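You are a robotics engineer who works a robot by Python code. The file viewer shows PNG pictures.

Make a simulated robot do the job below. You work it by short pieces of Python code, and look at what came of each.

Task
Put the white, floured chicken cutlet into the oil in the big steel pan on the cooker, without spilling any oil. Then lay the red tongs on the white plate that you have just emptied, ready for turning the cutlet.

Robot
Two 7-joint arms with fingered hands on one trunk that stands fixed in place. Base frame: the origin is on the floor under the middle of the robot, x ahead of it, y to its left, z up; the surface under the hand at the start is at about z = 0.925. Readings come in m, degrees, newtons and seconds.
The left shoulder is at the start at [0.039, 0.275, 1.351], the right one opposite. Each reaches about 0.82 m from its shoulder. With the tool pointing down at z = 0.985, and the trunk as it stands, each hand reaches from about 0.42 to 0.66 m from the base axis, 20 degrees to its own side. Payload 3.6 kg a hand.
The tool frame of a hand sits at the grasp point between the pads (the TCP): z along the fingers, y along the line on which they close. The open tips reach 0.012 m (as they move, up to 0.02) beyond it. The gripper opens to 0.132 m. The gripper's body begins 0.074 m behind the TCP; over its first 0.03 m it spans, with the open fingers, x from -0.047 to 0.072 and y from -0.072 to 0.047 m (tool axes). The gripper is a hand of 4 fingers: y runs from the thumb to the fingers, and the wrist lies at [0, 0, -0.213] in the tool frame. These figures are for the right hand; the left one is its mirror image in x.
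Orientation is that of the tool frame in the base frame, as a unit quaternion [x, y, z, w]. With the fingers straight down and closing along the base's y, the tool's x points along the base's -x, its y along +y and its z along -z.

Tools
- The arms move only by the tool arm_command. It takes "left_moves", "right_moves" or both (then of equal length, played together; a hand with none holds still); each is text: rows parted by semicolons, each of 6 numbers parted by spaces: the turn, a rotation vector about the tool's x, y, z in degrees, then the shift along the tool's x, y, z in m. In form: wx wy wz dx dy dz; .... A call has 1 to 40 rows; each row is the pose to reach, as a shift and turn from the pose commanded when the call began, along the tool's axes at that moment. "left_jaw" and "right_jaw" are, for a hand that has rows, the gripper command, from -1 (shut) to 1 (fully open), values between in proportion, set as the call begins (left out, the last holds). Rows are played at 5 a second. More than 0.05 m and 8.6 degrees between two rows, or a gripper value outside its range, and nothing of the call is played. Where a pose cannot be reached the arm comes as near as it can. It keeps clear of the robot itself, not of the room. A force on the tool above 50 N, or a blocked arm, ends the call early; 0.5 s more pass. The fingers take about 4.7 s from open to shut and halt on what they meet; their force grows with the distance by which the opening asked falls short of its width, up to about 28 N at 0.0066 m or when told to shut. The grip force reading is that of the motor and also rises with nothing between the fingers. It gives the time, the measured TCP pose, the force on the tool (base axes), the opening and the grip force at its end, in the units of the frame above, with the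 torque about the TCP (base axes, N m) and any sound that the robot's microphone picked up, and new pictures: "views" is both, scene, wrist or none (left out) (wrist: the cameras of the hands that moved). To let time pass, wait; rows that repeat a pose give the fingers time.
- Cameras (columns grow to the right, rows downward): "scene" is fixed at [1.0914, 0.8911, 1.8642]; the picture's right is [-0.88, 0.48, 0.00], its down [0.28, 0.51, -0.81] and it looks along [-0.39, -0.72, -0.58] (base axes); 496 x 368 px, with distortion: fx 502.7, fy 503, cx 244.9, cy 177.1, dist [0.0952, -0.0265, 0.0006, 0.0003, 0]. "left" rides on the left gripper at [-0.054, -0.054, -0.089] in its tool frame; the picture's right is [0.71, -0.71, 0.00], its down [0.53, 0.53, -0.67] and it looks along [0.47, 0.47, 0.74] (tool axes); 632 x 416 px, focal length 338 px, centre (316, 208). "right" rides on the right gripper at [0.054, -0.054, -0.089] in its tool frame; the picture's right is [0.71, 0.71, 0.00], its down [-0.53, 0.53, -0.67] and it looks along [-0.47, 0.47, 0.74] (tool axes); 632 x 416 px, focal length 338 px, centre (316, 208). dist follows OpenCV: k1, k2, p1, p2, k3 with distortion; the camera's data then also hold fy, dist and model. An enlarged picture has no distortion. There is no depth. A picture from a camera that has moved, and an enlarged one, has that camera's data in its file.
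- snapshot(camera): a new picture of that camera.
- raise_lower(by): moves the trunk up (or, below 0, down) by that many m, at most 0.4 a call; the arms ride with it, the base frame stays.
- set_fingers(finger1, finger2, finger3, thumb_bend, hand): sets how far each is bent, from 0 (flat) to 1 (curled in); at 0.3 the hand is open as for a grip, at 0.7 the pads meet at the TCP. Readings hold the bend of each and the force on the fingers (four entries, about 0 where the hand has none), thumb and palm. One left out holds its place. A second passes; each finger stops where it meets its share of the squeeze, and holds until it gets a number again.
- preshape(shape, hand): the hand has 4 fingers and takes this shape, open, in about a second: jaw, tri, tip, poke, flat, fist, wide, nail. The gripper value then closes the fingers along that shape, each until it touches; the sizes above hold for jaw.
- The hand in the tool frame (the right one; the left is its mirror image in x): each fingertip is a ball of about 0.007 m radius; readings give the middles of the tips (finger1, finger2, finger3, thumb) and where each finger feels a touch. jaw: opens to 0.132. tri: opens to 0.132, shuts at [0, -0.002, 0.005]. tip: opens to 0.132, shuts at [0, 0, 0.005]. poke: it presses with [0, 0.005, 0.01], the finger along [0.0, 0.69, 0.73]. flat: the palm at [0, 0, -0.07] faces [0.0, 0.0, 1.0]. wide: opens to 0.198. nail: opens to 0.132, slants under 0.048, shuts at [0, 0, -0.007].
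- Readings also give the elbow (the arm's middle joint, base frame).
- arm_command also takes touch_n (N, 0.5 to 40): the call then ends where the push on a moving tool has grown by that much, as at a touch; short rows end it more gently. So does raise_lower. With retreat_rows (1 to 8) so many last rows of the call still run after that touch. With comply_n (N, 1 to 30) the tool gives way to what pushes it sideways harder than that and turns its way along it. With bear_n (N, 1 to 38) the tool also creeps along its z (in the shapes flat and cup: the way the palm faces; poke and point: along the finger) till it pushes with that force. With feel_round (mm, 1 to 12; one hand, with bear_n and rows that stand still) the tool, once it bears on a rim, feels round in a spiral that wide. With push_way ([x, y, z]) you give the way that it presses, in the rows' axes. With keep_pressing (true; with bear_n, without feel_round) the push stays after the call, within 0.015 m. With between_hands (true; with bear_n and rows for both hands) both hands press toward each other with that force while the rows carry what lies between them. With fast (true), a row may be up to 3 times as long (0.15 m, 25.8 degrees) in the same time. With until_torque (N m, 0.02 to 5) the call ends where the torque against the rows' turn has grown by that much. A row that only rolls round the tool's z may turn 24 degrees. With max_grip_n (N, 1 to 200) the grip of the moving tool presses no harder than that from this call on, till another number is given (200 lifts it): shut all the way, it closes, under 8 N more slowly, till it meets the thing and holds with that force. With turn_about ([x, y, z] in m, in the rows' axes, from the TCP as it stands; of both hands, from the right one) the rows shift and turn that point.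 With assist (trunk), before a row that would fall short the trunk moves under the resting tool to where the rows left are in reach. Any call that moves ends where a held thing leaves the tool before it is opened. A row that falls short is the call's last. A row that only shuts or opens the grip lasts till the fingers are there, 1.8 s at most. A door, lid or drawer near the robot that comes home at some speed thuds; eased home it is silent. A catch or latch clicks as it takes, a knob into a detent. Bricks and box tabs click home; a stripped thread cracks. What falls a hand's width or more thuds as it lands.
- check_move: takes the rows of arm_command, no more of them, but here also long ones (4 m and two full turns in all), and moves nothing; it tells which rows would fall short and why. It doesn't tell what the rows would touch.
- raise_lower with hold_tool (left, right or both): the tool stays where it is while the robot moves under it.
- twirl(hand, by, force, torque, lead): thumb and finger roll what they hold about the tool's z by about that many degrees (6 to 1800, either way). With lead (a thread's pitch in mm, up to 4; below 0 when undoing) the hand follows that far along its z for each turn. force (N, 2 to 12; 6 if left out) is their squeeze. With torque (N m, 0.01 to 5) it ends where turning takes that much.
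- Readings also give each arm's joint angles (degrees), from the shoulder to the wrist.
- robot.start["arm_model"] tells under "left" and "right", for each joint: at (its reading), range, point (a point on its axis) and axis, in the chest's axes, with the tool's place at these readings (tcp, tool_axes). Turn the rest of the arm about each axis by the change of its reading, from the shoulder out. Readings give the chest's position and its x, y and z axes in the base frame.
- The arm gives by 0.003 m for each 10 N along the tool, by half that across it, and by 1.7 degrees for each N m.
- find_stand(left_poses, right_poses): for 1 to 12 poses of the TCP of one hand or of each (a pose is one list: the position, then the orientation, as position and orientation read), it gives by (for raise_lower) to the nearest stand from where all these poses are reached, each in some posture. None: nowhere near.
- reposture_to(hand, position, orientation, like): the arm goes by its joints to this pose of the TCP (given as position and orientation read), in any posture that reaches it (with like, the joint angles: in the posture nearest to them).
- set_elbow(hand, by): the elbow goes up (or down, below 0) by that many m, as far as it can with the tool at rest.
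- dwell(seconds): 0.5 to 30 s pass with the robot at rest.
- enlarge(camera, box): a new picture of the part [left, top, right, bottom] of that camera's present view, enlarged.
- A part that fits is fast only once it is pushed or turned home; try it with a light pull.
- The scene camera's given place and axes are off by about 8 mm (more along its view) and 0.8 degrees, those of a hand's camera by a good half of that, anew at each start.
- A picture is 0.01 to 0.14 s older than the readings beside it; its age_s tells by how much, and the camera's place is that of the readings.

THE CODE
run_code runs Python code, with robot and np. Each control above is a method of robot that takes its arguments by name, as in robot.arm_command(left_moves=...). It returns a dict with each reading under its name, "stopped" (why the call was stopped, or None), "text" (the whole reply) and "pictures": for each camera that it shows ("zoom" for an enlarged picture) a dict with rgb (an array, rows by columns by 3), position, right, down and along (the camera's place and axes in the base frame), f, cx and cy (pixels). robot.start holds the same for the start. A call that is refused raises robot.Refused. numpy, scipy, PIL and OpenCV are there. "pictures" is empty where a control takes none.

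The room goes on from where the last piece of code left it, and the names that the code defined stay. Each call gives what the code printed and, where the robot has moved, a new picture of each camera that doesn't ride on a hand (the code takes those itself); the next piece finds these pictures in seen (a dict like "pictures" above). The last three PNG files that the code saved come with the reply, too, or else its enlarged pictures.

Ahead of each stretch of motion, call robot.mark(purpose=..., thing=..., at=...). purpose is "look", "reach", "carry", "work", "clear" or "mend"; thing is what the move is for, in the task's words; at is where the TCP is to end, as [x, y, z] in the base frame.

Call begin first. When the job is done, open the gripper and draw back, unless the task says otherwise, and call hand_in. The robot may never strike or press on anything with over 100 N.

Request:
begin()

```text
The code runs in /workdir/runs/start0.
t: 0.0
left_position: [0.3508, -0.0544, 1.2282]
left_orientation: [0.0, 1.0, 0.001, 0.0]
left_ft_force: [0.2, -0.9, 0.3]
left_torque: [0.02, 0.01, -0.03]
left_grip_width: 0.1321
left_grip_force: 0.0
left_shape: jaw
left_bend: [0.3, 0.3, 0.3, 0.3]
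left_finger forces: [0.0, 0.0, 0.1, 0.0, 0.1, 0.0]
left_fingertips: [[-0.0732, -0.0001, 0.0048], [-0.0002, 0.0733, 0.0053], [0.0726, -0.0002, 0.0058], [0.0001, -0.0731, 0.0053]]
left_joint angles: [109.7, 21.0, -77.4, 91.4, -70.2, 85.4, 2.1]
left_elbow: [0.3329, 0.2329, 1.454]
right_position: [0.2627, -0.4048, 1.292]
right_orientation: [0.0, 1.0, 0.001, 0.0]
right_ft_force: [0.1, 0.0, 1.0]
right_torque: [0.0, -0.01, -0.04]
right_grip_width: 0.1318
right_grip_force: 0.1
right_shape: jaw
right_bend: [0.3, 0.3, 0.3, 0.3]
right_finger forces: [0.0, 0.0, 0.0, 0.0, 0.1, 0.1]
right_fingertips: [[0.0721, -0.0003, 0.0045], [-0.0011, 0.0716, 0.0052], [-0.072, -0.0002, 0.0055], [-0.0012, -0.0732, 0.0053]]
right_joint angles: [33.5, 125.7, -14.5, 128.0, -50.7, 86.7, 121.9]
right_elbow: [0.0049, -0.5406, 1.5047]
trunk travel left (down, up): [-0.602, 0.074]
chest position: [0.0002, -0.0, 1.3243]
chest axes: [[1.0, 0.0002, -0.002], [-0.0002, 1.0, 0.0001], [0.002, -0.0001, 1.0]]
at 0 s; pictures: scene
```

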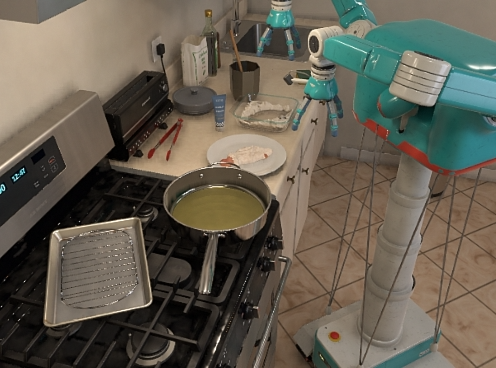

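```python
from PIL import Image
import json
print(robot.start.keys())
print(robot.start["arm_model"])
def save(p,name,scale=1):
    im=Image.fromarray(np.asarray(p['rgb']).astype(np.uint8))
    if scale!=1: im=im.resize((int(im.width*scale),int(im.height*scale)),Image.LANCZOS)
    im.save(name)
z1=robot.enlarge(camera='scene',box=[130,90,310,225])
print(z1['text'])
z1=z1['pictures']['zoom']; save(z1,'a.png')
print({k:v for k,v in z1.items() if k!='rgb'}, z1['rgb'].shape)
l=robot.snapshot(camera='left')['pictures']['left']; save(l,'b.png')
r=robot.snapshot(camera='right')['pictures']['right']; save(r,'c.png')
print({k:v for k,v in l.items() if k!='rgb'})
print({k:v for k,v in r.items() if k!='rgb'})
```

```text
dict_keys(['stopped', 'text', 't', 'left_position', 'left_orientation', 'left_ft_force', 'left_torque', 'left_grip_width', 'left_grip_force', 'left_shape', 'left_bend', 'left_finger forces', 'left_fingertips', 'left_joint angles', 'left_elbow', 'right_position', 'right_orientation', 'right_ft_force', 'right_torque', 'right_grip_width', 'right_grip_force', 'right_shape', 'right_bend', 'right_finger forces', 'right_fingertips', 'right_joint angles', 'right_elbow', 'trunk travel left (down, up)', 'chest position', 'chest axes', 'pictures', 'arm_model'])
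{'left': {'at': [109.73, 20.98, -77.42, 91.38, -70.25, 85.45, 2.07], 'range': [[-66.0, 170.0], [-23.0, 147.0], [-147.0, 147.0], [2.0, 144.0], [-164.0, 164.0], [-115.0, 115.0], [-172.0, 172.0]], 'point': [[0.0192, 0.2147, 0.0015], [0.0381, 0.2747, 0.0272], [0.126, 0.2713, 0.0592], [0.3307, 0.2343, 0.1318], [0.3548, 0.1407, 0.1344], [0.3479, -0.0544, 0.1189], [0.348, -0.0544, 0.0639]], 'axis': [[0.0002, -0.9554, -0.2955], [-0.3381, -0.2781, 0.8991], [-0.939, 0.0364, -0.3419], [0.3436, 0.0623, -0.9371], [0.0354, 0.9962, 0.0792], [0.9994, -0.0357, 0.0033], [-0.0033, 0.0003, 1.0]], 'slides': [False, False, False, False, False, False, False], 'tcp': [0.3486, -0.0544, -0.094], 'tool_axes': [[-1.0, -0.0004, -0.0033], [-0.0003, 1.0, -0.0003], [0.0033, -0.0003, -1.0]]}, 'right': {'at': [33.52, 125.72, -14.52, 128.03, -50.74, 86.68, 121.92], 'range': [[-66.0, 170.0], [-23.0, 147.0], [-147.0, 147.0], [2.0, 144.0], [-164.0, 164.0], [-115.0, 115.0], [-172.0, 172.0]], 'point': [[0.0192, -0.2145, 0.0015], [0.0303, -0.2815, 0.0047], [0.0138, -0.359, 0.0546], [0.0028, -0.539, 0.1812], [0.0937, -0.5089, 0.1944], [0.2596, -0.4055, 0.1834], [0.2597, -0.4055, 0.1284]], 'axis': [[-0.0002, -0.9553, 0.2956], [-0.8333, -0.1632, -0.5281], [-0.1759, -0.8275, 0.5332], [-0.2984, 0.561, 0.7722], [0.8472, 0.5282, -0.0563], [-0.5291, 0.8486, -0.0014], [0.0021, -0.0004, -1.0]], 'slides': [False, False, False, False, False, False, False], 'tcp': [0.26, -0.4056, -0.0295], 'tool_axes': [[-1.0, -0.0004, -0.0021], [-0.0004, 1.0, -0.0004], [0.0021, -0.0004, -1.0]]}}
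2.74 times; it has an f, cx and cy of its own
{'position': array([1.0914, 0.8911, 1.8642]), 'right': array([-0.8799,  0.4751,  0.    ]), 'down': array([ 0.2753,  0.5099, -0.815 ]), 'along': array([-0.3872, -0.7172, -0.5795]), 'f': 1377.5, 'cx': 315.5, 'cy': 237.7, 'age_s': 0.045} (369, 496, 3)
{'position': array([ 0.4037, -0.1088,  1.3169]), 'right': array([-7.061e-01, -7.081e-01, -4.000e-04]), 'down': array([-0.5271,  0.5254,  0.668 ]), 'along': array([-0.4728,  0.472 , -0.7441]), 'f': 338.5, 'cx': 316.0, 'cy': 208.0, 'age_s': 0.025}
{'position': array([ 0.2091, -0.4604,  1.3821]), 'right': array([-0.7076,  0.7066, -0.0015]), 'down': array([0.5252, 0.5273, 0.6678]), 'along': array([ 0.4728,  0.4718, -0.7443]), 'f': 338.5, 'cx': 316.0, 'cy': 208.0, 'age_s': 0.035}
at 0 s; pictures: a.png, b.png, c.png
```

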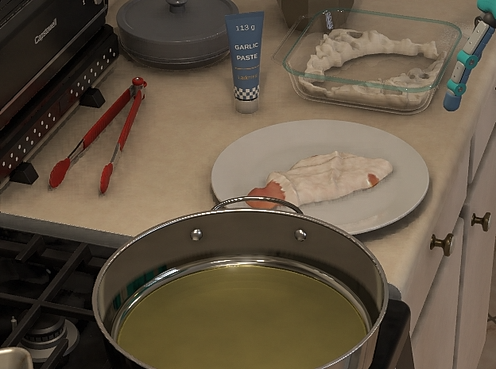

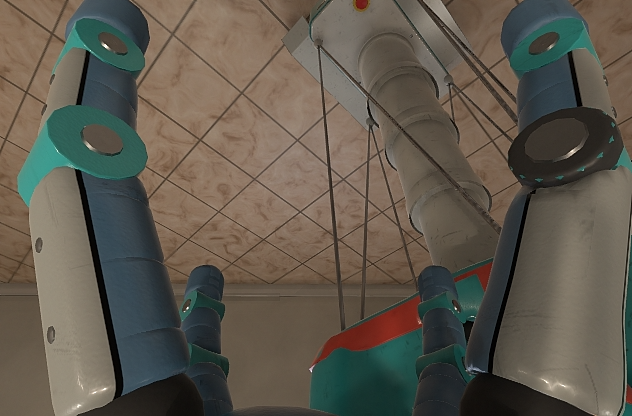

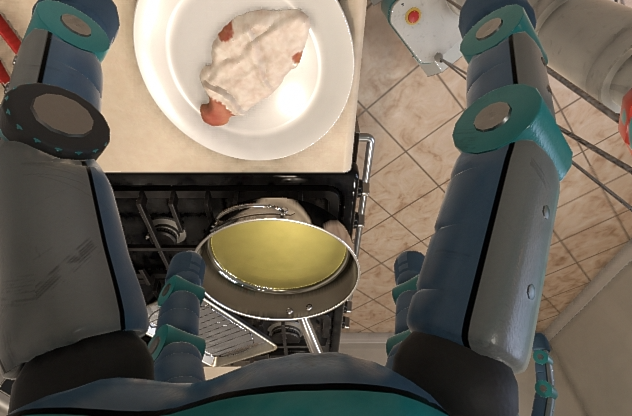

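```python
S0=robot.snapshot(camera='scene')['pictures']['scene']
print({k:v for k,v in S0.items() if k!='rgb'})
R0=r
def zoom(cam,box,name,scale=2):
    z=robot.enlarge(camera=cam,box=box)['pictures']['zoom']; save(z,name,scale); print(name,{k:v for k,v in z.items() if k in('f','cx','cy')},z['rgb'].shape); return z
zs_cut=zoom('scene',[203,125,293,192],'a.png')
zs_tong=zoom('scene',[125,108,208,170],'b.png')
zr_cut=zoom('right',[120,0,380,171],'c.png')
```

```text
{'position': array([1.0914, 0.8911, 1.8642]), 'right': array([-0.8799,  0.4751,  0.    ]), 'down': array([ 0.2753,  0.5099, -0.815 ]), 'along': array([-0.3872, -0.7172, -0.5795]), 'f': 502.7, 'cx': 244.9, 'cy': 177.1, 'fy': 503.0, 'dist': array([ 0.0952, -0.0265,  0.0006,  0.0003,  0.    ]), 'model': 'radial', 'age_s': 0.045}
a.png {'f': 2770.2, 'cx': 231.0, 'cy': 286.4} (369, 496, 3)
b.png {'f': 2998.0, 'cx': 713.3, 'cy': 410.8} (369, 496, 3)
c.png {'f': 822.9, 'cx': 476.4, 'cy': 505.6} (416, 632, 3)
at 0 s; pictures: a.png, b.png, c.png
```

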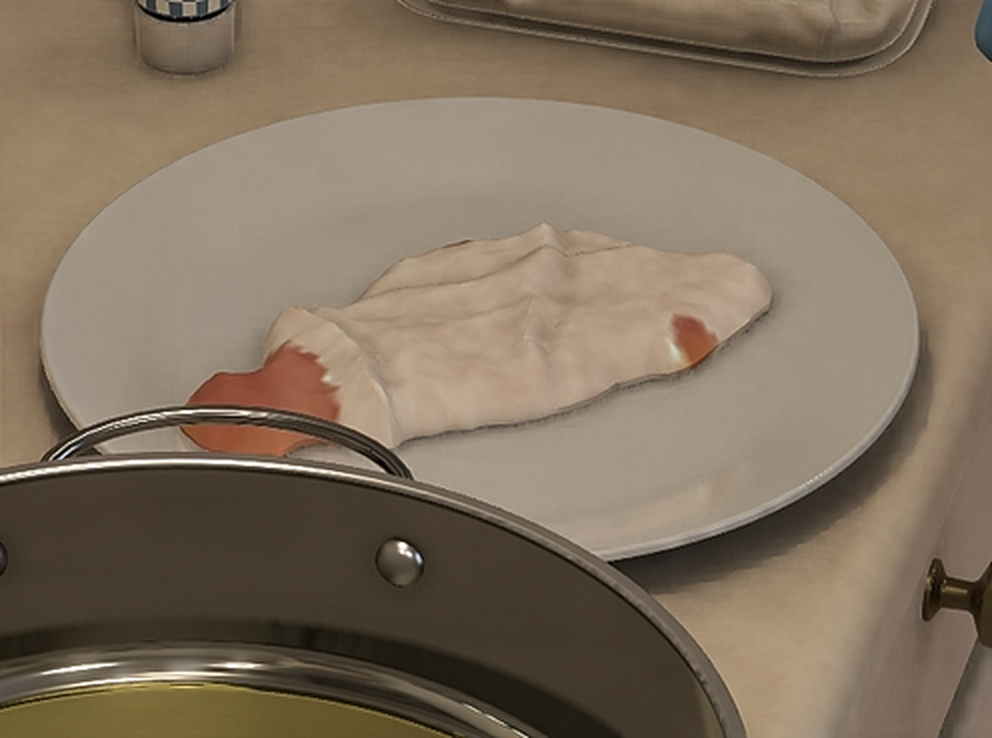

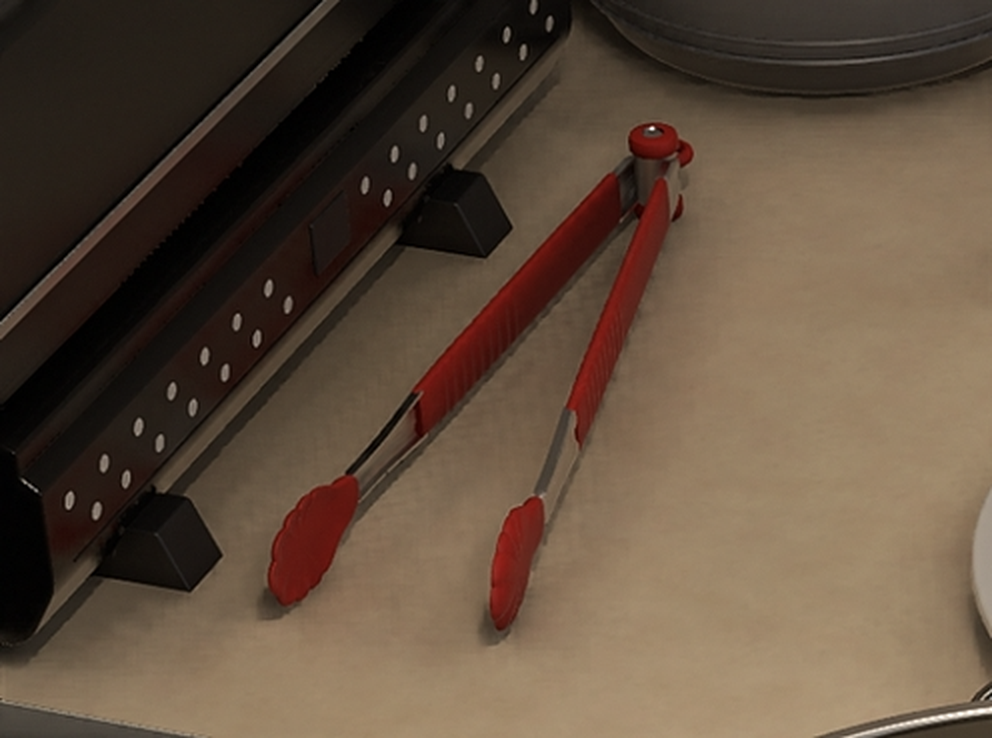

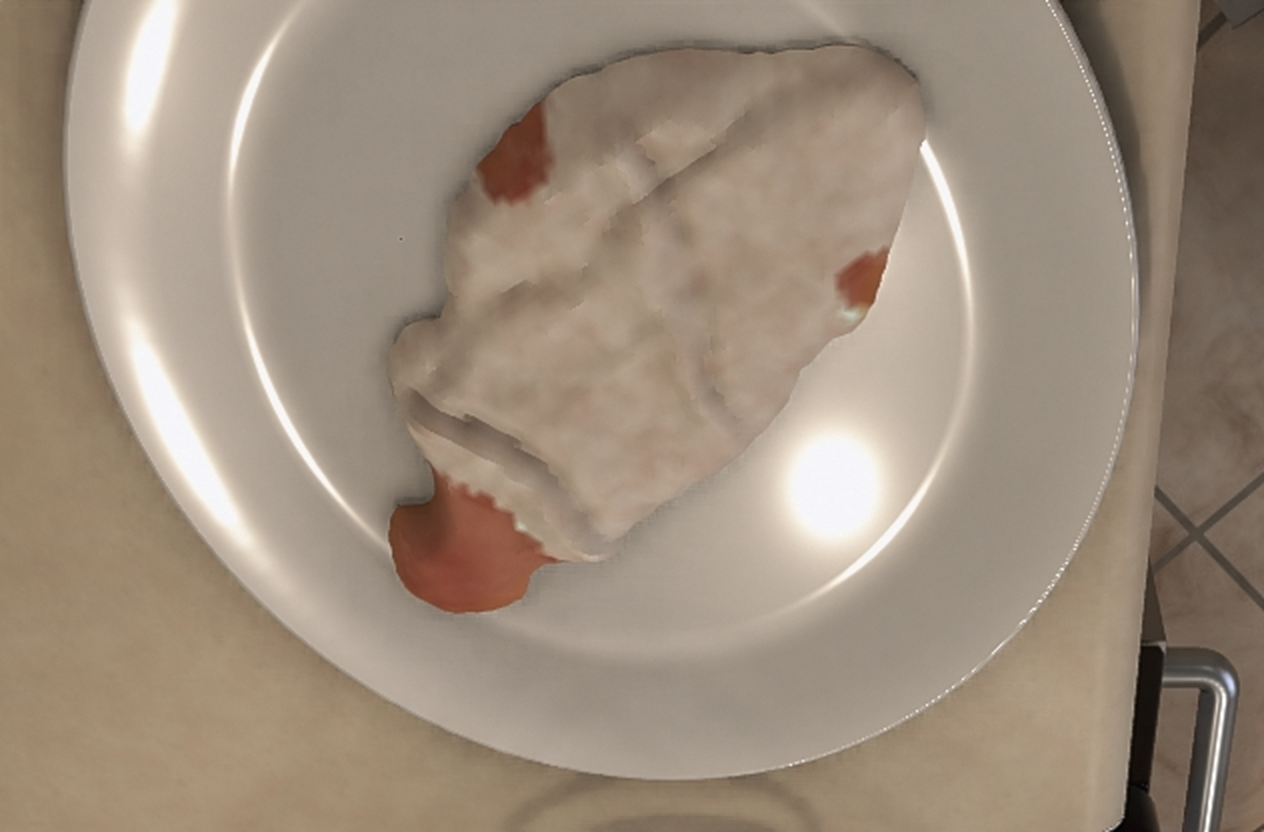

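```python
import cv2
def ray(p,u,v,scale=1):
    u=(u+0.5)/scale-0.5 if scale!=1 else u; v=(v+0.5)/scale-0.5 if scale!=1 else v
    if 'dist' in p:
        K=np.array([[p['f'],0,p['cx']],[0,p['fy'],p['cy']],[0,0,1]])
        x,y=cv2.undistortPoints(np.array([[[u,v]]],float),K,np.array(p['dist']))[0,0]
    else:
        x=(u-p['cx'])/p['f']; y=(v-p['cy'])/p['f']
    d=x*np.array(p['right'])+y*np.array(p['down'])+np.array(p['along'])
    return np.array(p['position']),d/np.linalg.norm(d)
def onz(p,u,v,z,scale=1):
    o,d=ray(p,u,v,scale); return o+d*(z-o[2])/d[2]
def tri(*rays):
    A=np.zeros((3,3));b=np.zeros(3)
    for o,d in rays:
        M=np.eye(3)-np.outer(d,d);A+=M;b+=M@o
    x=np.linalg.solve(A,b)
    return x,[np.linalg.norm(np.cross(x-o,d)) for o,d in rays]
def proj(p,X,scale=1):
    X=np.atleast_2d(X)-np.array(p['position'])
    c=np.stack([X@p['right'],X@p['down'],X@p['along']],1)
    if 'dist' in p:
        K=np.array([[p['f'],0,p['cx']],[0,p['fy'],p['cy']],[0,0,1]])
        uv=cv2.projectPoints(c,np.zeros(3),np.zeros(3),K,np.array(p['dist']))[0][:,0]
    else:
        uv=np.stack([p['cx']+p['f']*c[:,0]/c[:,2],p['cy']+p['f']*c[:,1]/c[:,2]],1)
    return (uv+0.5)*scale-0.5
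np.set_printoptions(precision=4,suppress=True)
print('red spot',tri(ray(zs_cut,692,338,2),ray(zr_cut,864,280,2)))
print('red end',tri(ray(zs_cut,287,343,2),ray(zr_cut,436,470,2)))
print('peak',tri(ray(zs_cut,545,228,2),ray(zr_cut,640,150,2)))
print('fold',tri(ray(zs_cut,398,440,2),ray(zr_cut,605,555,2)))
print('tip',tri(ray(zs_cut,765,280,2),ray(zr_cut,905,70,2)))
for u,v in [(40,320),(918,345),(490,97),(620,560)]: print('plate s',onz(zs_cut,u,v,0.945,2))
for u,v in [(65,160),(1138,300),(680,778),(230,580),(1050,0)]: print('plate r',onz(zr_cut,u,v,0.945,2))
for u,v in [(285,605),(502,630),(660,222),(190,590),(487,257)]: print('tongs',onz(zs_tong,u,v,0.925,2))
zs_pan=zoom('scene',[135,150,305,300],'a.png')
zr_pan=zoom('right',[170,185,400,350],'b.png')
save(S0,'c.png',2.5)
```

```text
red spot (array([ 0.3322, -0.3688,  0.9113]), [np.float64(0.002958190079315334), np.float64(0.0029581900793153185)])
red end (array([ 0.4533, -0.4199,  0.9202]), [np.float64(0.006892248581543455), np.float64(0.006892248581543596)])
peak (array([ 0.3478, -0.4336,  0.9212]), [np.float64(0.0016631328882552796), np.float64(0.00166313288825543)])
fold (array([ 0.4433, -0.367 ,  0.9117]), [np.float64(0.007980390281985468), np.float64(0.007980390281985482)])
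tip (array([ 0.2887, -0.3956,  0.9046]), [np.float64(0.0026632471800958923), np.float64(0.0026632471800960467)])
plate s [ 0.5274 -0.4256  0.945 ]
plate s [ 0.2985 -0.2861  0.945 ]
plate s [ 0.3422 -0.4778  0.945 ]
plate s [ 0.4343 -0.2308  0.945 ]
plate r [ 0.4431 -0.5336  0.945 ]
plate r [ 0.2794 -0.3237  0.945 ]
plate r [ 0.4778 -0.3147  0.945 ]
plate r [ 0.5164 -0.4495  0.945 ]
plate r [ 0.2501 -0.3888  0.945 ]
tongs [ 0.6994 -0.5197  0.925 ]
tongs [ 0.6497 -0.4782  0.925 ]
tongs [ 0.5214 -0.6726  0.925 ]
tongs [ 0.7206 -0.54    0.925 ]
tongs [ 0.5773 -0.6778  0.925 ]
a.png {'f': 1243.4, 'cx': 308.9, 'cy': 66.8} (369, 496, 3)
b.png {'f': 853.5, 'cx': 394.2, 'cy': 58.0} (416, 632, 3)
at 0 s; pictures: a.png, b.png, c.png
```

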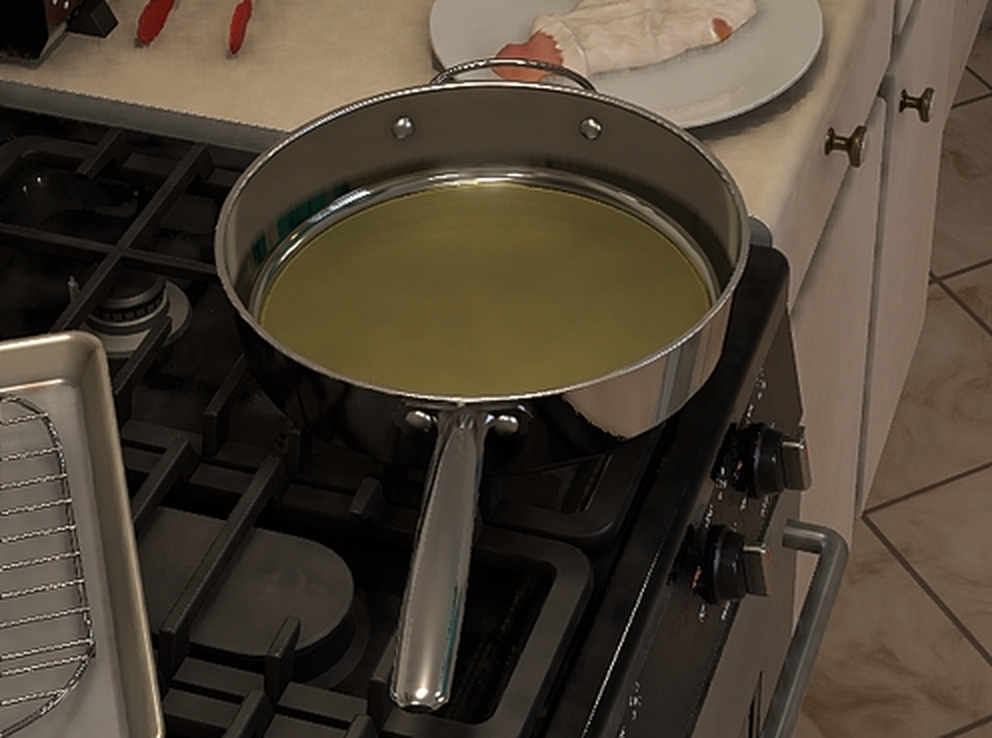

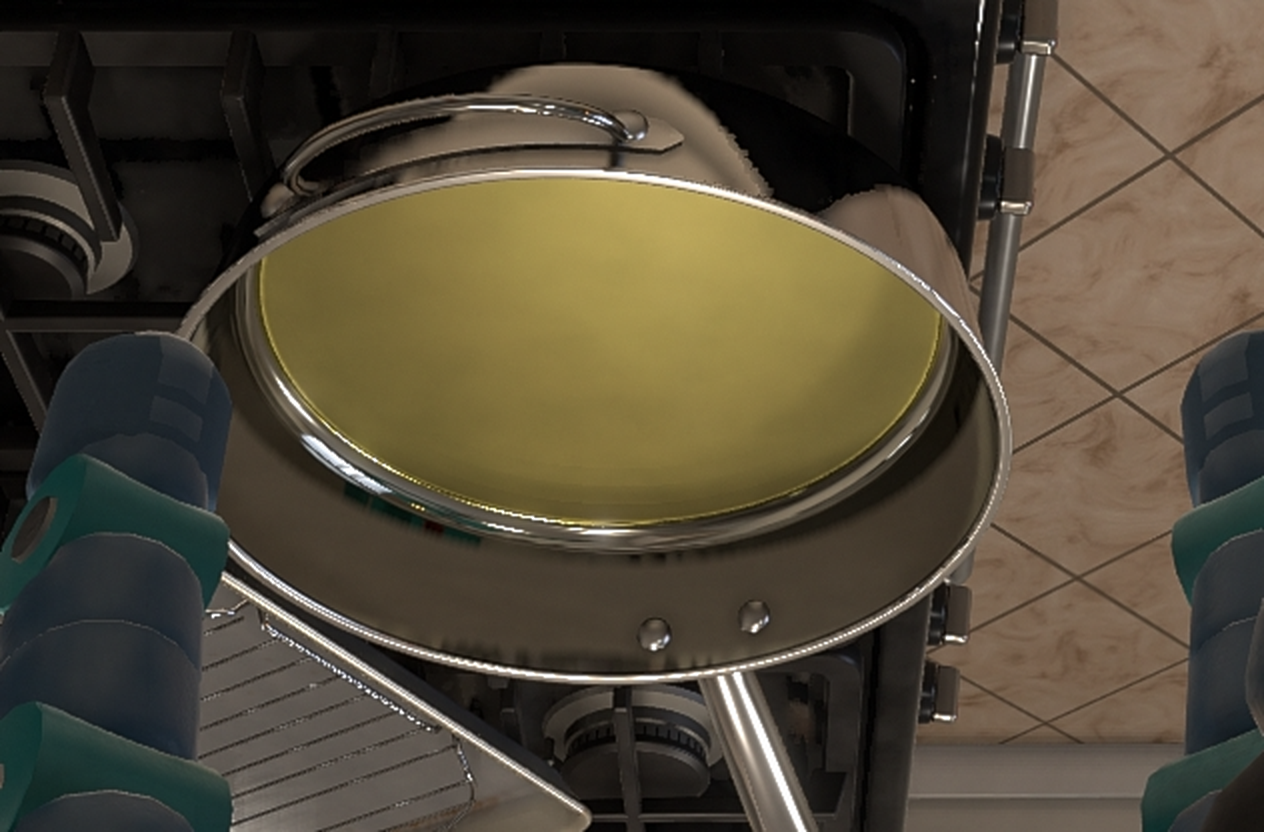

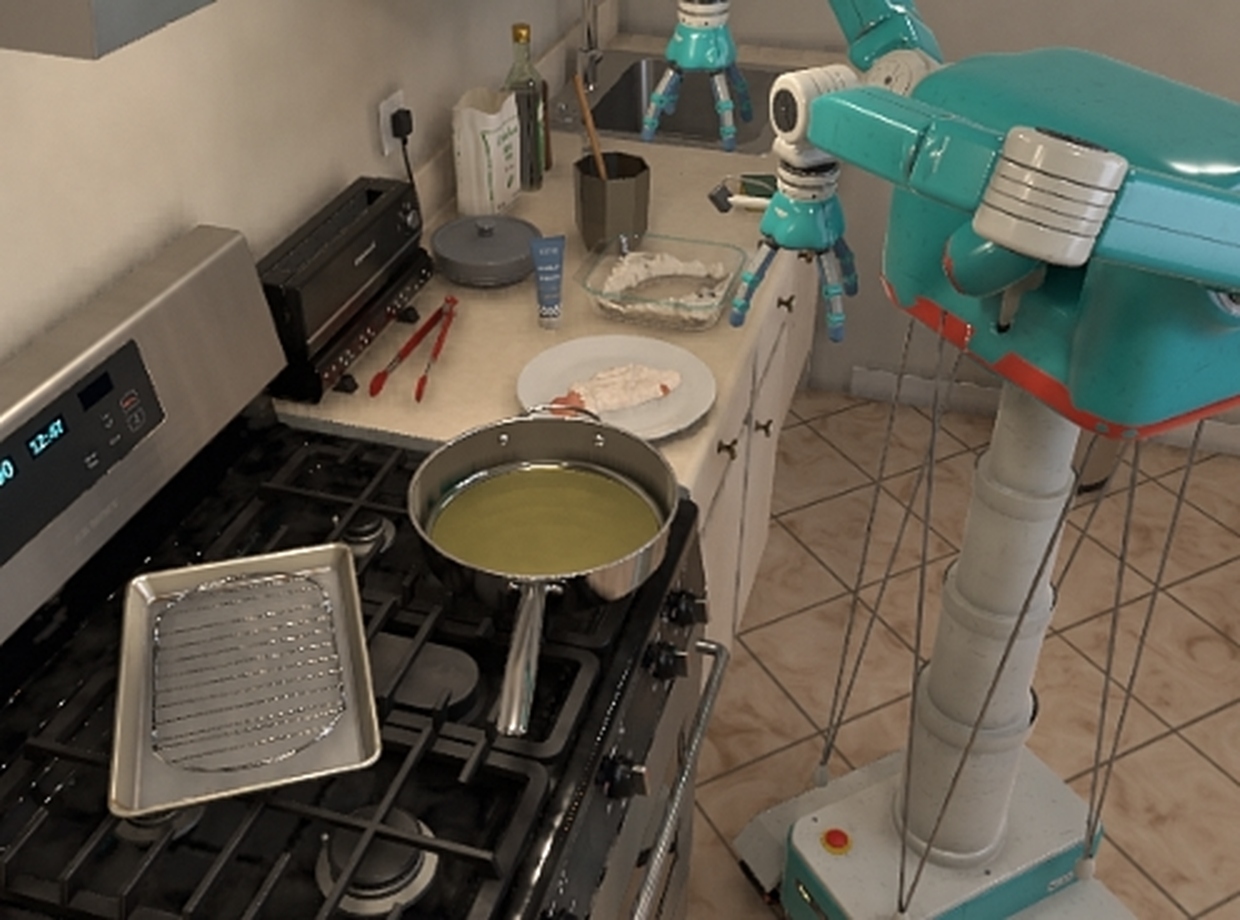

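```python
from scipy.spatial.transform import Rotation as Rot
from PIL import ImageDraw
st=robot.start
def tips(rd,h):
    R=Rot.from_quat(rd[h+'_orientation']); return np.array(rd[h+'_position'])+R.apply(np.array(rd[h+'_fingertips']))
def overlay(p,pts,name,scale=2,rad=3):
    im=Image.fromarray(np.asarray(p['rgb']).astype(np.uint8)); im=im.resize((int(im.width*scale),int(im.height*scale)),Image.LANCZOS)
    d=ImageDraw.Draw(im)
    uv=proj(p,np.array(pts),scale)
    for u,v in uv: d.ellipse([u-rad,v-rad,u+rad,v+rad],outline=(255,255,0))
    im.save(name); return uv
zs_l=zoom('scene',[275,80,358,142],'a.png')
zs_r=zoom('scene',[238,5,321,67],'b.png')
print(overlay(zs_l,tips(st,'left'),'a.png'))
print(overlay(zs_r,tips(st,'right'),'b.png'))
print(overlay(R0,tips(st,'right'),'c.png'))
```

```text
a.png {'f': 3002.0, 'cx': -177.8, 'cy': 577.4} (369, 496, 3)
b.png {'f': 3021.9, 'cx': 41.3, 'cy': 1024.7} (369, 496, 3)
[[278.3576 495.9324]
 [753.7883 565.914 ]
 [815.9215 350.3351]
 [370.2395 288.599 ]]
[[745.6911 404.9538]
 [660.839  545.3271]
 [277.3321 503.8753]
 [369.82   369.6368]]
[[1036.0642   79.1846]
 [ 854.2298  555.8732]
 [ 418.2818  551.9216]
 [ 242.8872   78.4828]]
at 0 s; pictures: a.png, b.png, c.png
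```

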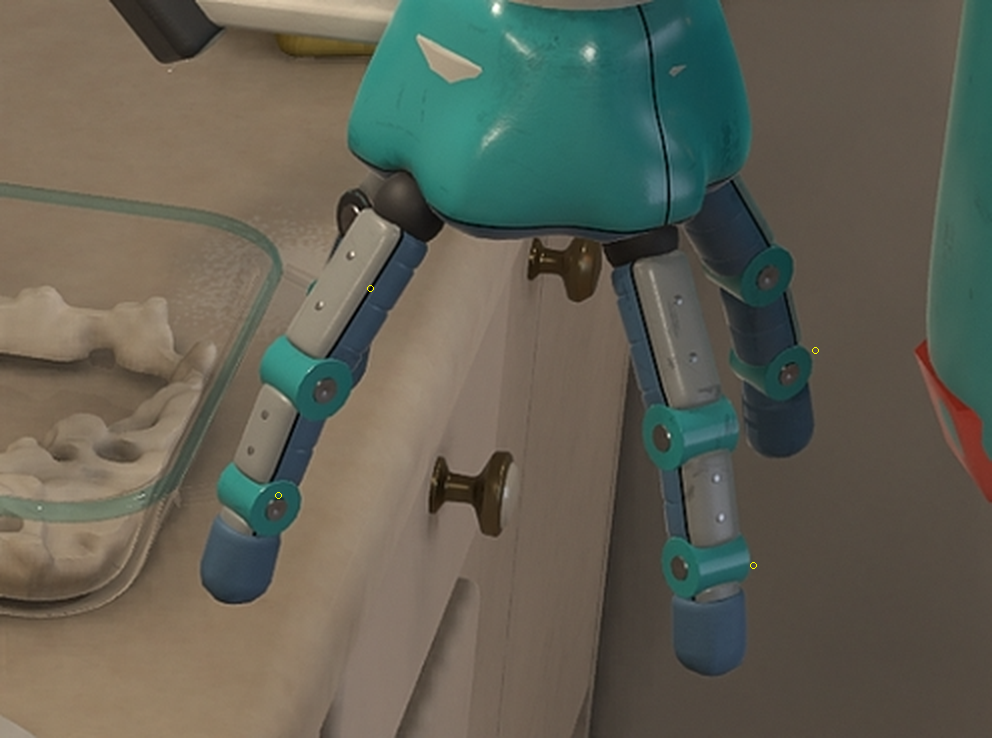

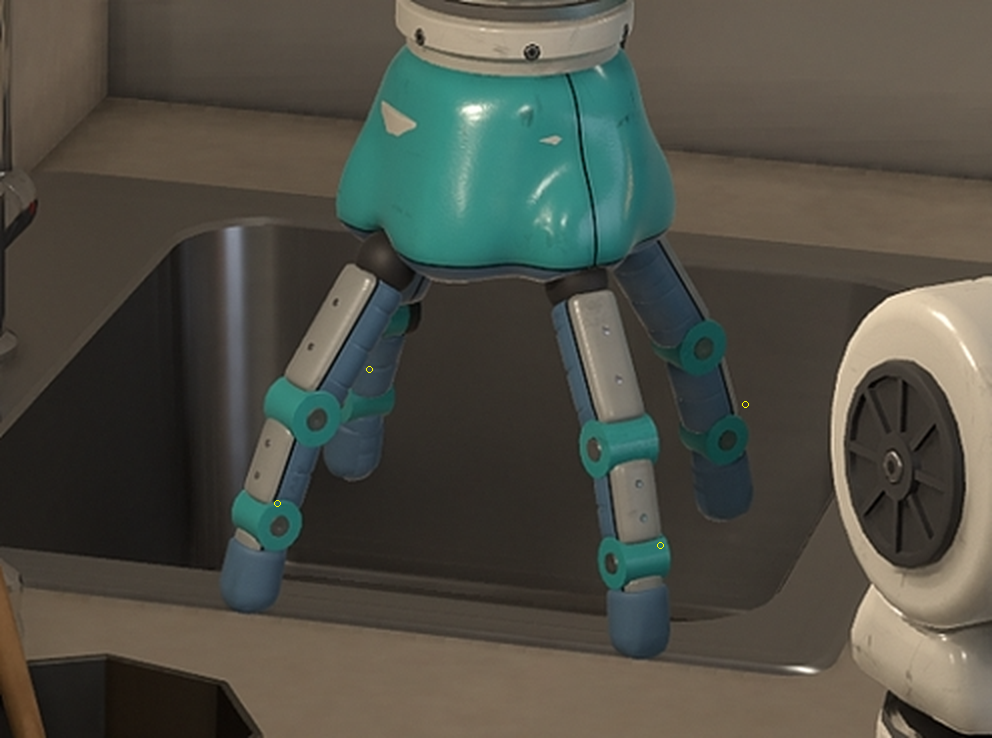

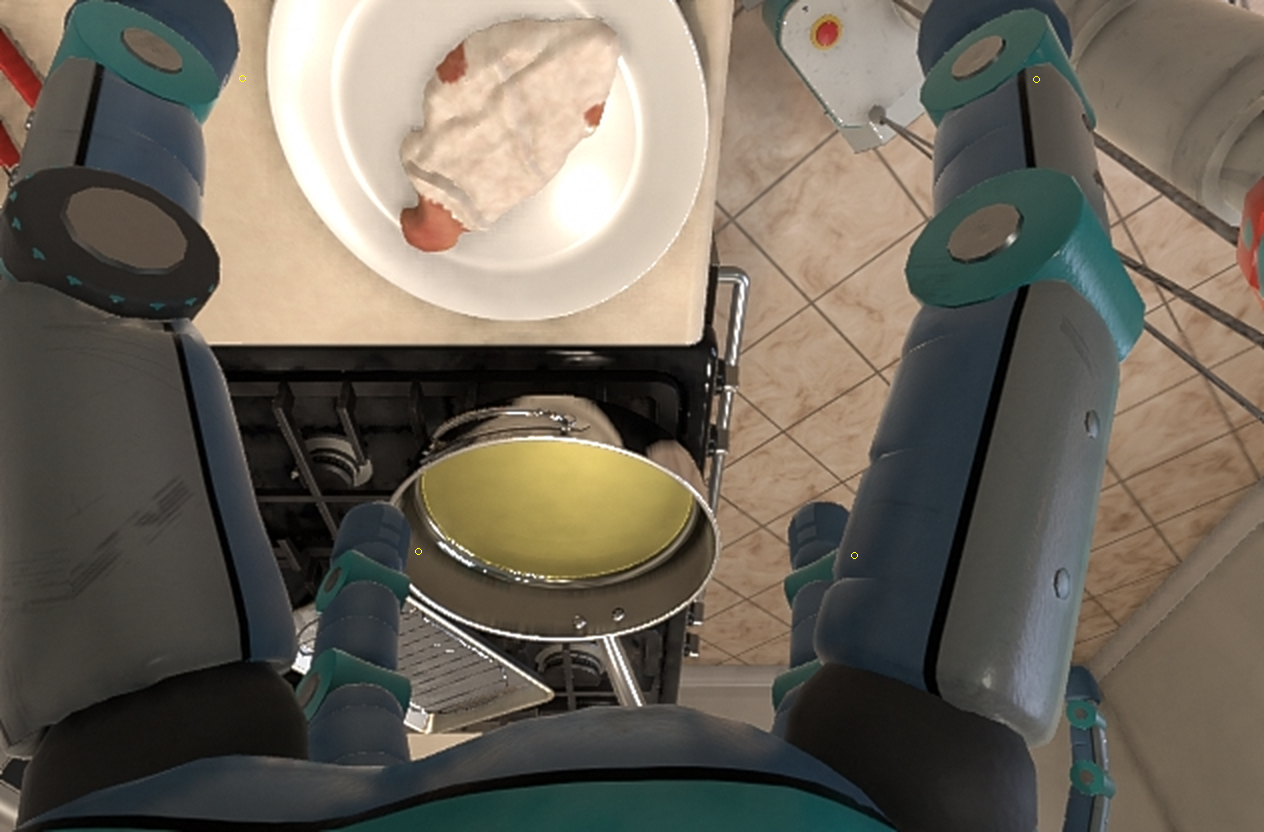

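```python
zs_base=zoom('scene',[285,285,396,368],'a.png')
zr_base=zoom('right',[350,0,502,100],'b.png',1.5)
zr_tips=zoom('right',[150,220,450,416],'c.png')
```

```text
a.png {'f': 2269.6, 'cx': -178.2, 'cy': -480.8} (369, 496, 3)
b.png {'f': 1407.6, 'cx': -141.4, 'cy': 864.8} (416, 632, 3)
c.png {'f': 713.2, 'cx': 349.7, 'cy': -22.2} (416, 632, 3)
at 0 s; pictures: a.png, b.png, c.png
```

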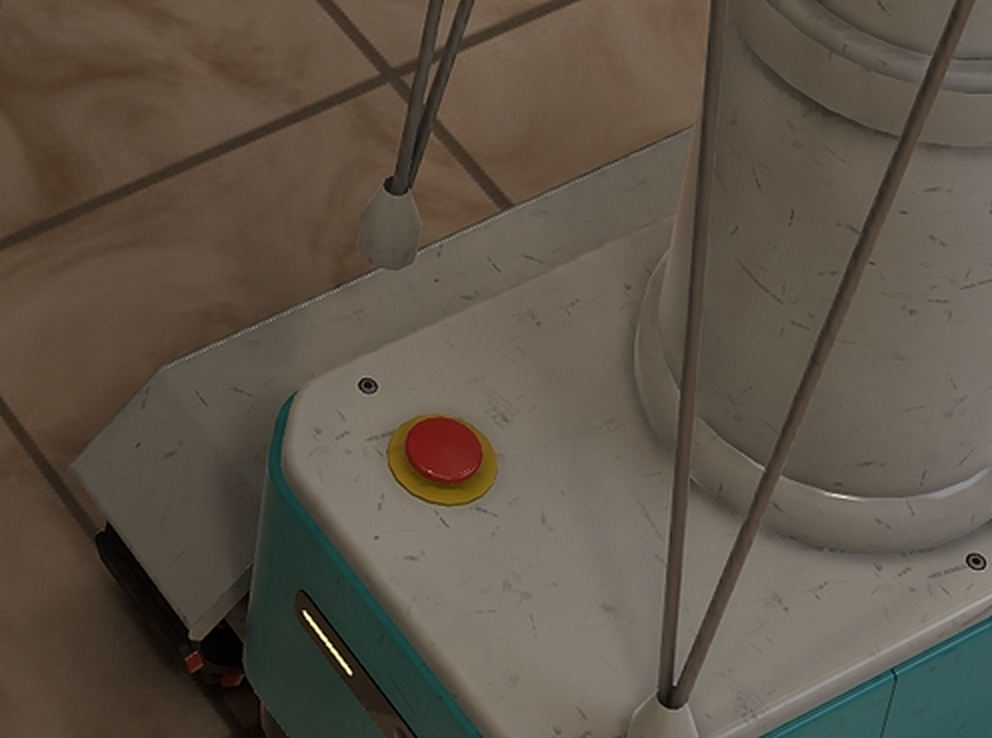

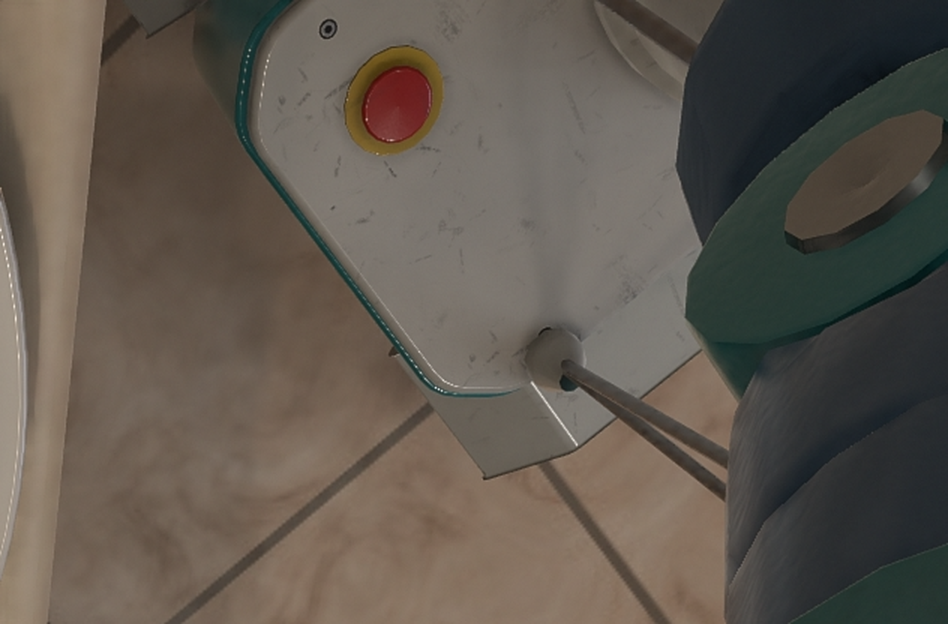

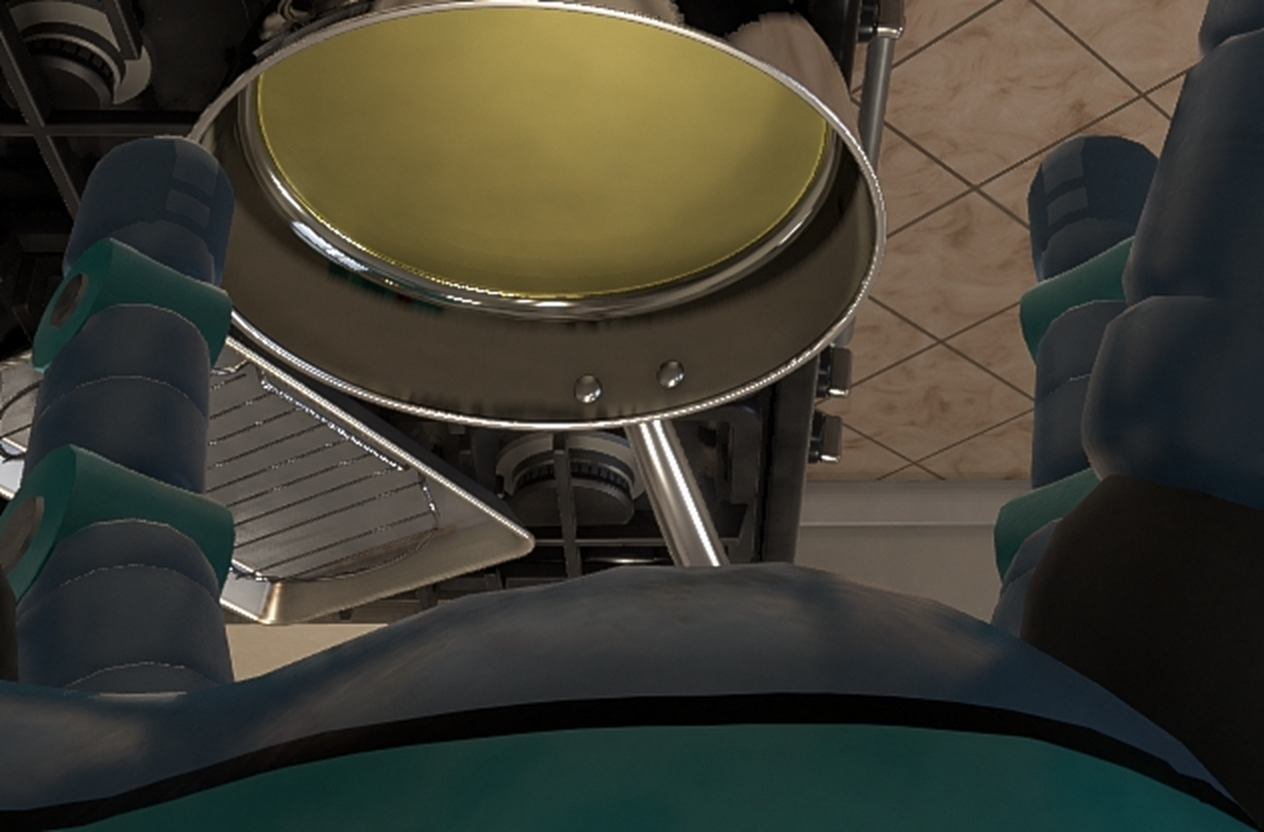

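```python
zr_lh=zoom('right',[480,320,626,416],'a.png',1.5)
zs_c=zoom('scene',[190,185,330,289],'b.png')
zl_base=zoom('left',[270,0,480,138],'c.png',1.5)
print(proj(zr_lh,tips(st,'left'),1.5))
```

```text
a.png {'f': 1465.4, 'cx': -709.9, 'cy': -484.4} (416, 632, 3)
b.png {'f': 1784.0, 'cx': 194.6, 'cy': -27.1} (369, 496, 3)
c.png {'f': 1018.8, 'cx': 138.4, 'cy': 626.0} (416, 632, 3)
[[-343.0568  454.5069]
 [ 209.1002  454.1074]
 [ 461.2062  194.0896]
 [-196.7109  194.2958]]
at 0 s; pictures: a.png, b.png, c.png
```

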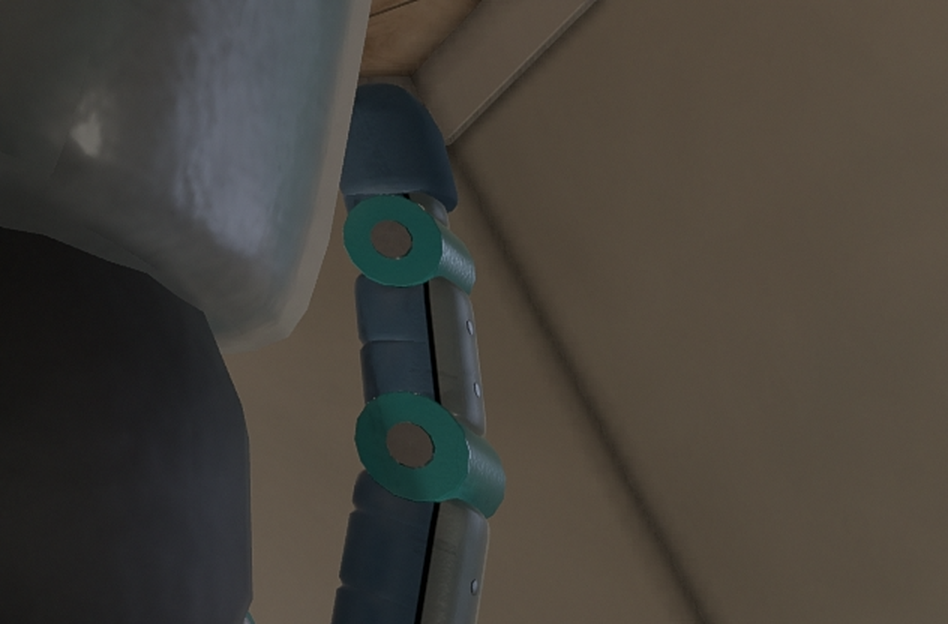

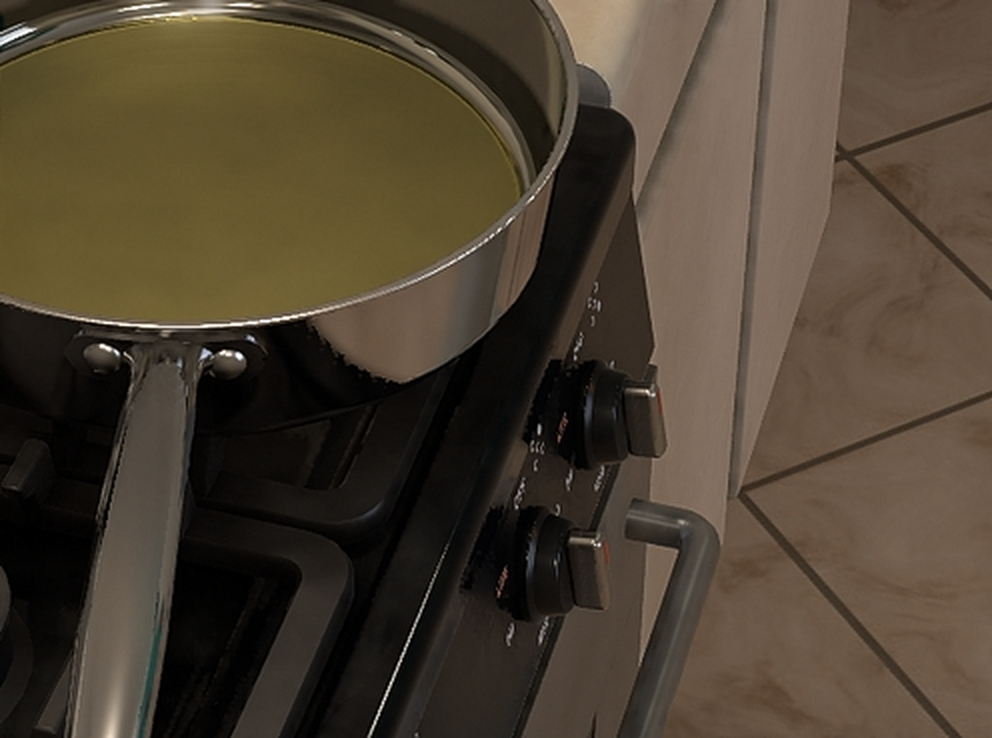

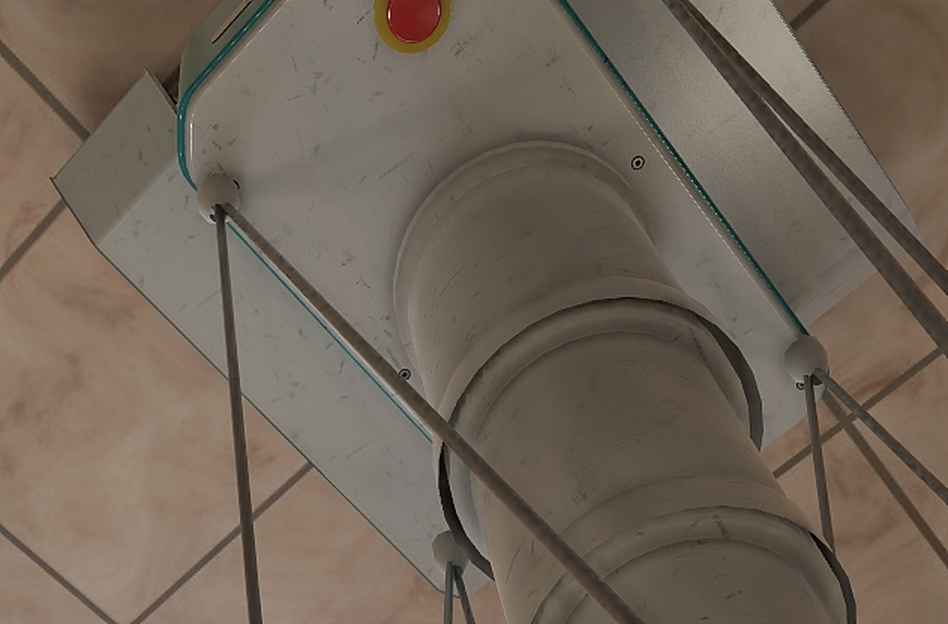

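```python
from scipy.optimize import least_squares
def corr(p,c):
    # c: 3 shift (cam axes), 3 rotvec (cam axes)
    q=dict(p); M=np.stack([p['right'],p['down'],p['along']],1)
    U,_,Vt=np.linalg.svd(M); M=U@Vt
    q['position']=np.array(p['position'])+M@c[:3]
    M2=M@Rot.from_rotvec(c[3:]).as_matrix()
    q['right'],q['down'],q['along']=M2.T
    return q
TL=tips(st,'left');TR=tips(st,'right')
known=[('s',zs_l,2,(238,572),TL[0],5),('s',zs_l,2,(709,643),TL[1],5),('s',zs_l,2,(780,427),TL[2],5),
('s',zs_r,2,(724,495),TR[0],5),('s',zs_r,2,(639,631),TR[1],5),('s',zs_r,2,(249,586),TR[2],5),('s',zs_r,2,(353,454),TR[3],5),
('r',zr_tips,2,(1098,208),TR[1],14),('r',zr_tips,2,(158,208),TR[2],14),('r',zr_lh,1.5,(393,130),TL[2],12)]
common={
'button':[('s',zs_base,2,(444,448),3),('r',zr_base,1.5,(398,104),3)],
'screw':[('s',zs_base,2,(368,385),2),('r',zr_base,1.5,(328,29),2)],
'anchor':[('s',zs_base,2,(670,700),5),('r',zr_base,1.5,(568,370),4)],
'spot':[('s',zs_cut,2,(673,316),5),('r',zr_cut,2,(840,268),7)],
'redend':[('s',zs_cut,2,(287,343),8),('r',zr_cut,2,(445,478),12)],
'fold':[('s',zs_cut,2,(398,440),10),('r',zr_cut,2,(605,550),10)],
'tray':[('s',S0,2.5,(376,762),4),('r',zr_tips,2,(531,545),6)],
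'handle':[('s',zs_c,2,(698,532),6),('r',zr_cut,2,(1215,672),6)],
}
circ={
'pan':([0.52,-0.1,1.0,0.14],[('s',zs_pan,2,[(218,245),(747,235),(480,82),(470,400),(300,128),(660,113),(262,330),(700,325),(350,382),(600,381)]),('r',zr_pan,2,[(560,174),(1008,440),(640,680),(300,228),(850,240),(350,632),(880,630),(960,320),(215,295)])]),
'oil':([0.52,-0.1,0.95,0.12],[('s',zs_pan,2,[(480,183),(262,315),(710,290),(330,222),(640,222)]),('r',zr_pan,2,[(261,285),(600,524),(940,330),(350,440),(850,450)])]),
'plate':([0.38,-0.4,0.93,0.13],[('s',zs_cut,2,[(40,325),(918,340),(490,96),(620,558),(200,150),(780,168),(800,495),(70,418)]),('r',zr_cut,2,[(65,160),(1138,300),(680,778),(230,580),(1052,0),(1030,620),(400,712),(110,380)])]),
}
def solve(verbose=True):
    cn=list(common);ci=list(circ)
    x0=np.concatenate([np.zeros(12)]+[tri(*[ray(p,*uv,s) for _,p,s,uv,_ in common[k]])[0] for k in cn]+[circ[k][0] for k in ci])
    def f(x):
        C={'s':x[:6],'r':x[6:12]}
        res=[x[:3]/np.array([.008,.008,.014]),x[3:6]/np.radians(.8),x[6:9]/.005,x[9:12]/np.radians(.5)]
        for c,p,s,uv,X,sg in known: res.append((proj(corr(p,C[c]),X,s)[0]-uv)/sg)
        for i,k in enumerate(cn):
            for c,p,s,uv,sg in common[k]: res.append((proj(corr(p,C[c]),x[12+3*i:15+3*i],s)[0]-uv)/sg)
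        b=12+3*len(cn)
        for i,k in enumerate(ci):
            cx,cy,cz,r=x[b+4*i:b+4*i+4]
            for c,p,s,pts in circ[k][1]:
                q=corr(p,C[c])
                res.append([(np.linalg.norm(onz(q,u,v,cz,s)[:2]-[cx,cy])-r)/0.0015 for u,v in pts])
        return np.concatenate(res)
    so=least_squares(f,x0,x_scale=0.01,loss='soft_l1',f_scale=2); x=so.x
    sd=np.sqrt(np.diag(np.linalg.inv(so.jac.T@so.jac)))
    if verbose:
        print('s',x[:3],np.degrees(x[3:6]),'r',x[6:9],np.degrees(x[9:12]))
        for i,k in enumerate(cn): print(k,x[12+3*i:15+3*i],sd[12+3*i:15+3*i])
        b=12+3*len(cn)
        for i,k in enumerate(ci): print(k,x[b+4*i:b+4*i+4],sd[b+4*i:b+4*i+4])
        print(np.round(f(x),1))
    return x[:6],x[6:12]
CS,CR=solve()
```

```text
s [ 0.0075 -0.0001 -0.0101] [ 0.6229  0.0112 -0.3935] r [0.0064 0.0029 0.0009] [-0.6354  0.6719  0.3149]
button [ 0.1749 -0.0496  0.2446] [0.004  0.0036 0.0068]
screw [ 0.1802 -0.0974  0.2368] [0.004  0.0036 0.0068]
anchor [0.182  0.1077 0.2681] [0.0041 0.004  0.0068]
spot [ 0.327  -0.3684  0.9413] [0.002  0.0022 0.0026]
redend [ 0.4442 -0.4078  0.9439] [0.0028 0.0032 0.0035]
fold [ 0.4334 -0.3597  0.9334] [0.0031 0.0032 0.0038]
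tray [0.9047 0.1061 0.9666] [0.0044 0.0045 0.0043]
handle [ 0.3963 -0.0791  0.7158] [0.0031 0.0032 0.0042]
pan [ 0.6145 -0.1368  1.014   0.1509] [0.0018 0.0018 0.0018 0.0007]
oil [ 0.6143 -0.1392  0.9479  0.1314] [0.0023 0.0023 0.0024 0.0012]
plate [ 0.383  -0.3955  0.9419  0.1379] [0.0017 0.002  0.002  0.0007]
[ 0.9 -0.  -0.7  0.8  0.  -0.5  1.3  0.6  0.2 -1.3  1.3  0.6  0.8 -0.1
  0.6  0.3 -0.5  0.8 -0.4 -0.9 -0.7 -0.4  1.4 -0.1 -0.6 -0.3 -0.3 -0.2
  0.9 -0.3 -0.7  0.4  0.1 -0.  -0.1  0.  -0.   0.   0.  -0.  -0.3  0.1
  0.3 -0.   0.5  0.1 -0.6  0.1 -0.1 -0.   0.1 -0.  -1.  -0.3  0.9 -0.2
 -0.3 -0.1  0.3 -0.1 -0.1  0.   0.1 -0.   0.1 -0.4 -1.1  0.3  0.4  2.3
 -0.8 -0.5  0.6  0.3 -0.2 -0.9 -2.1  0.5 -0.4  0.4  1.9  0.1 -0.3 -0.1
 -0.1  2.3  1.7 -1.7 -1.   1.3  0.5 -0.4 -2.8 -0.3  0.2  1.4  0.6  0.
 -0.9  0.  -0.  -0.4 -0.1 -0.9  0.7 -0.   0.1  0.5 -0.6]
at 0 s; pictures: none, as the robot has not moved
```

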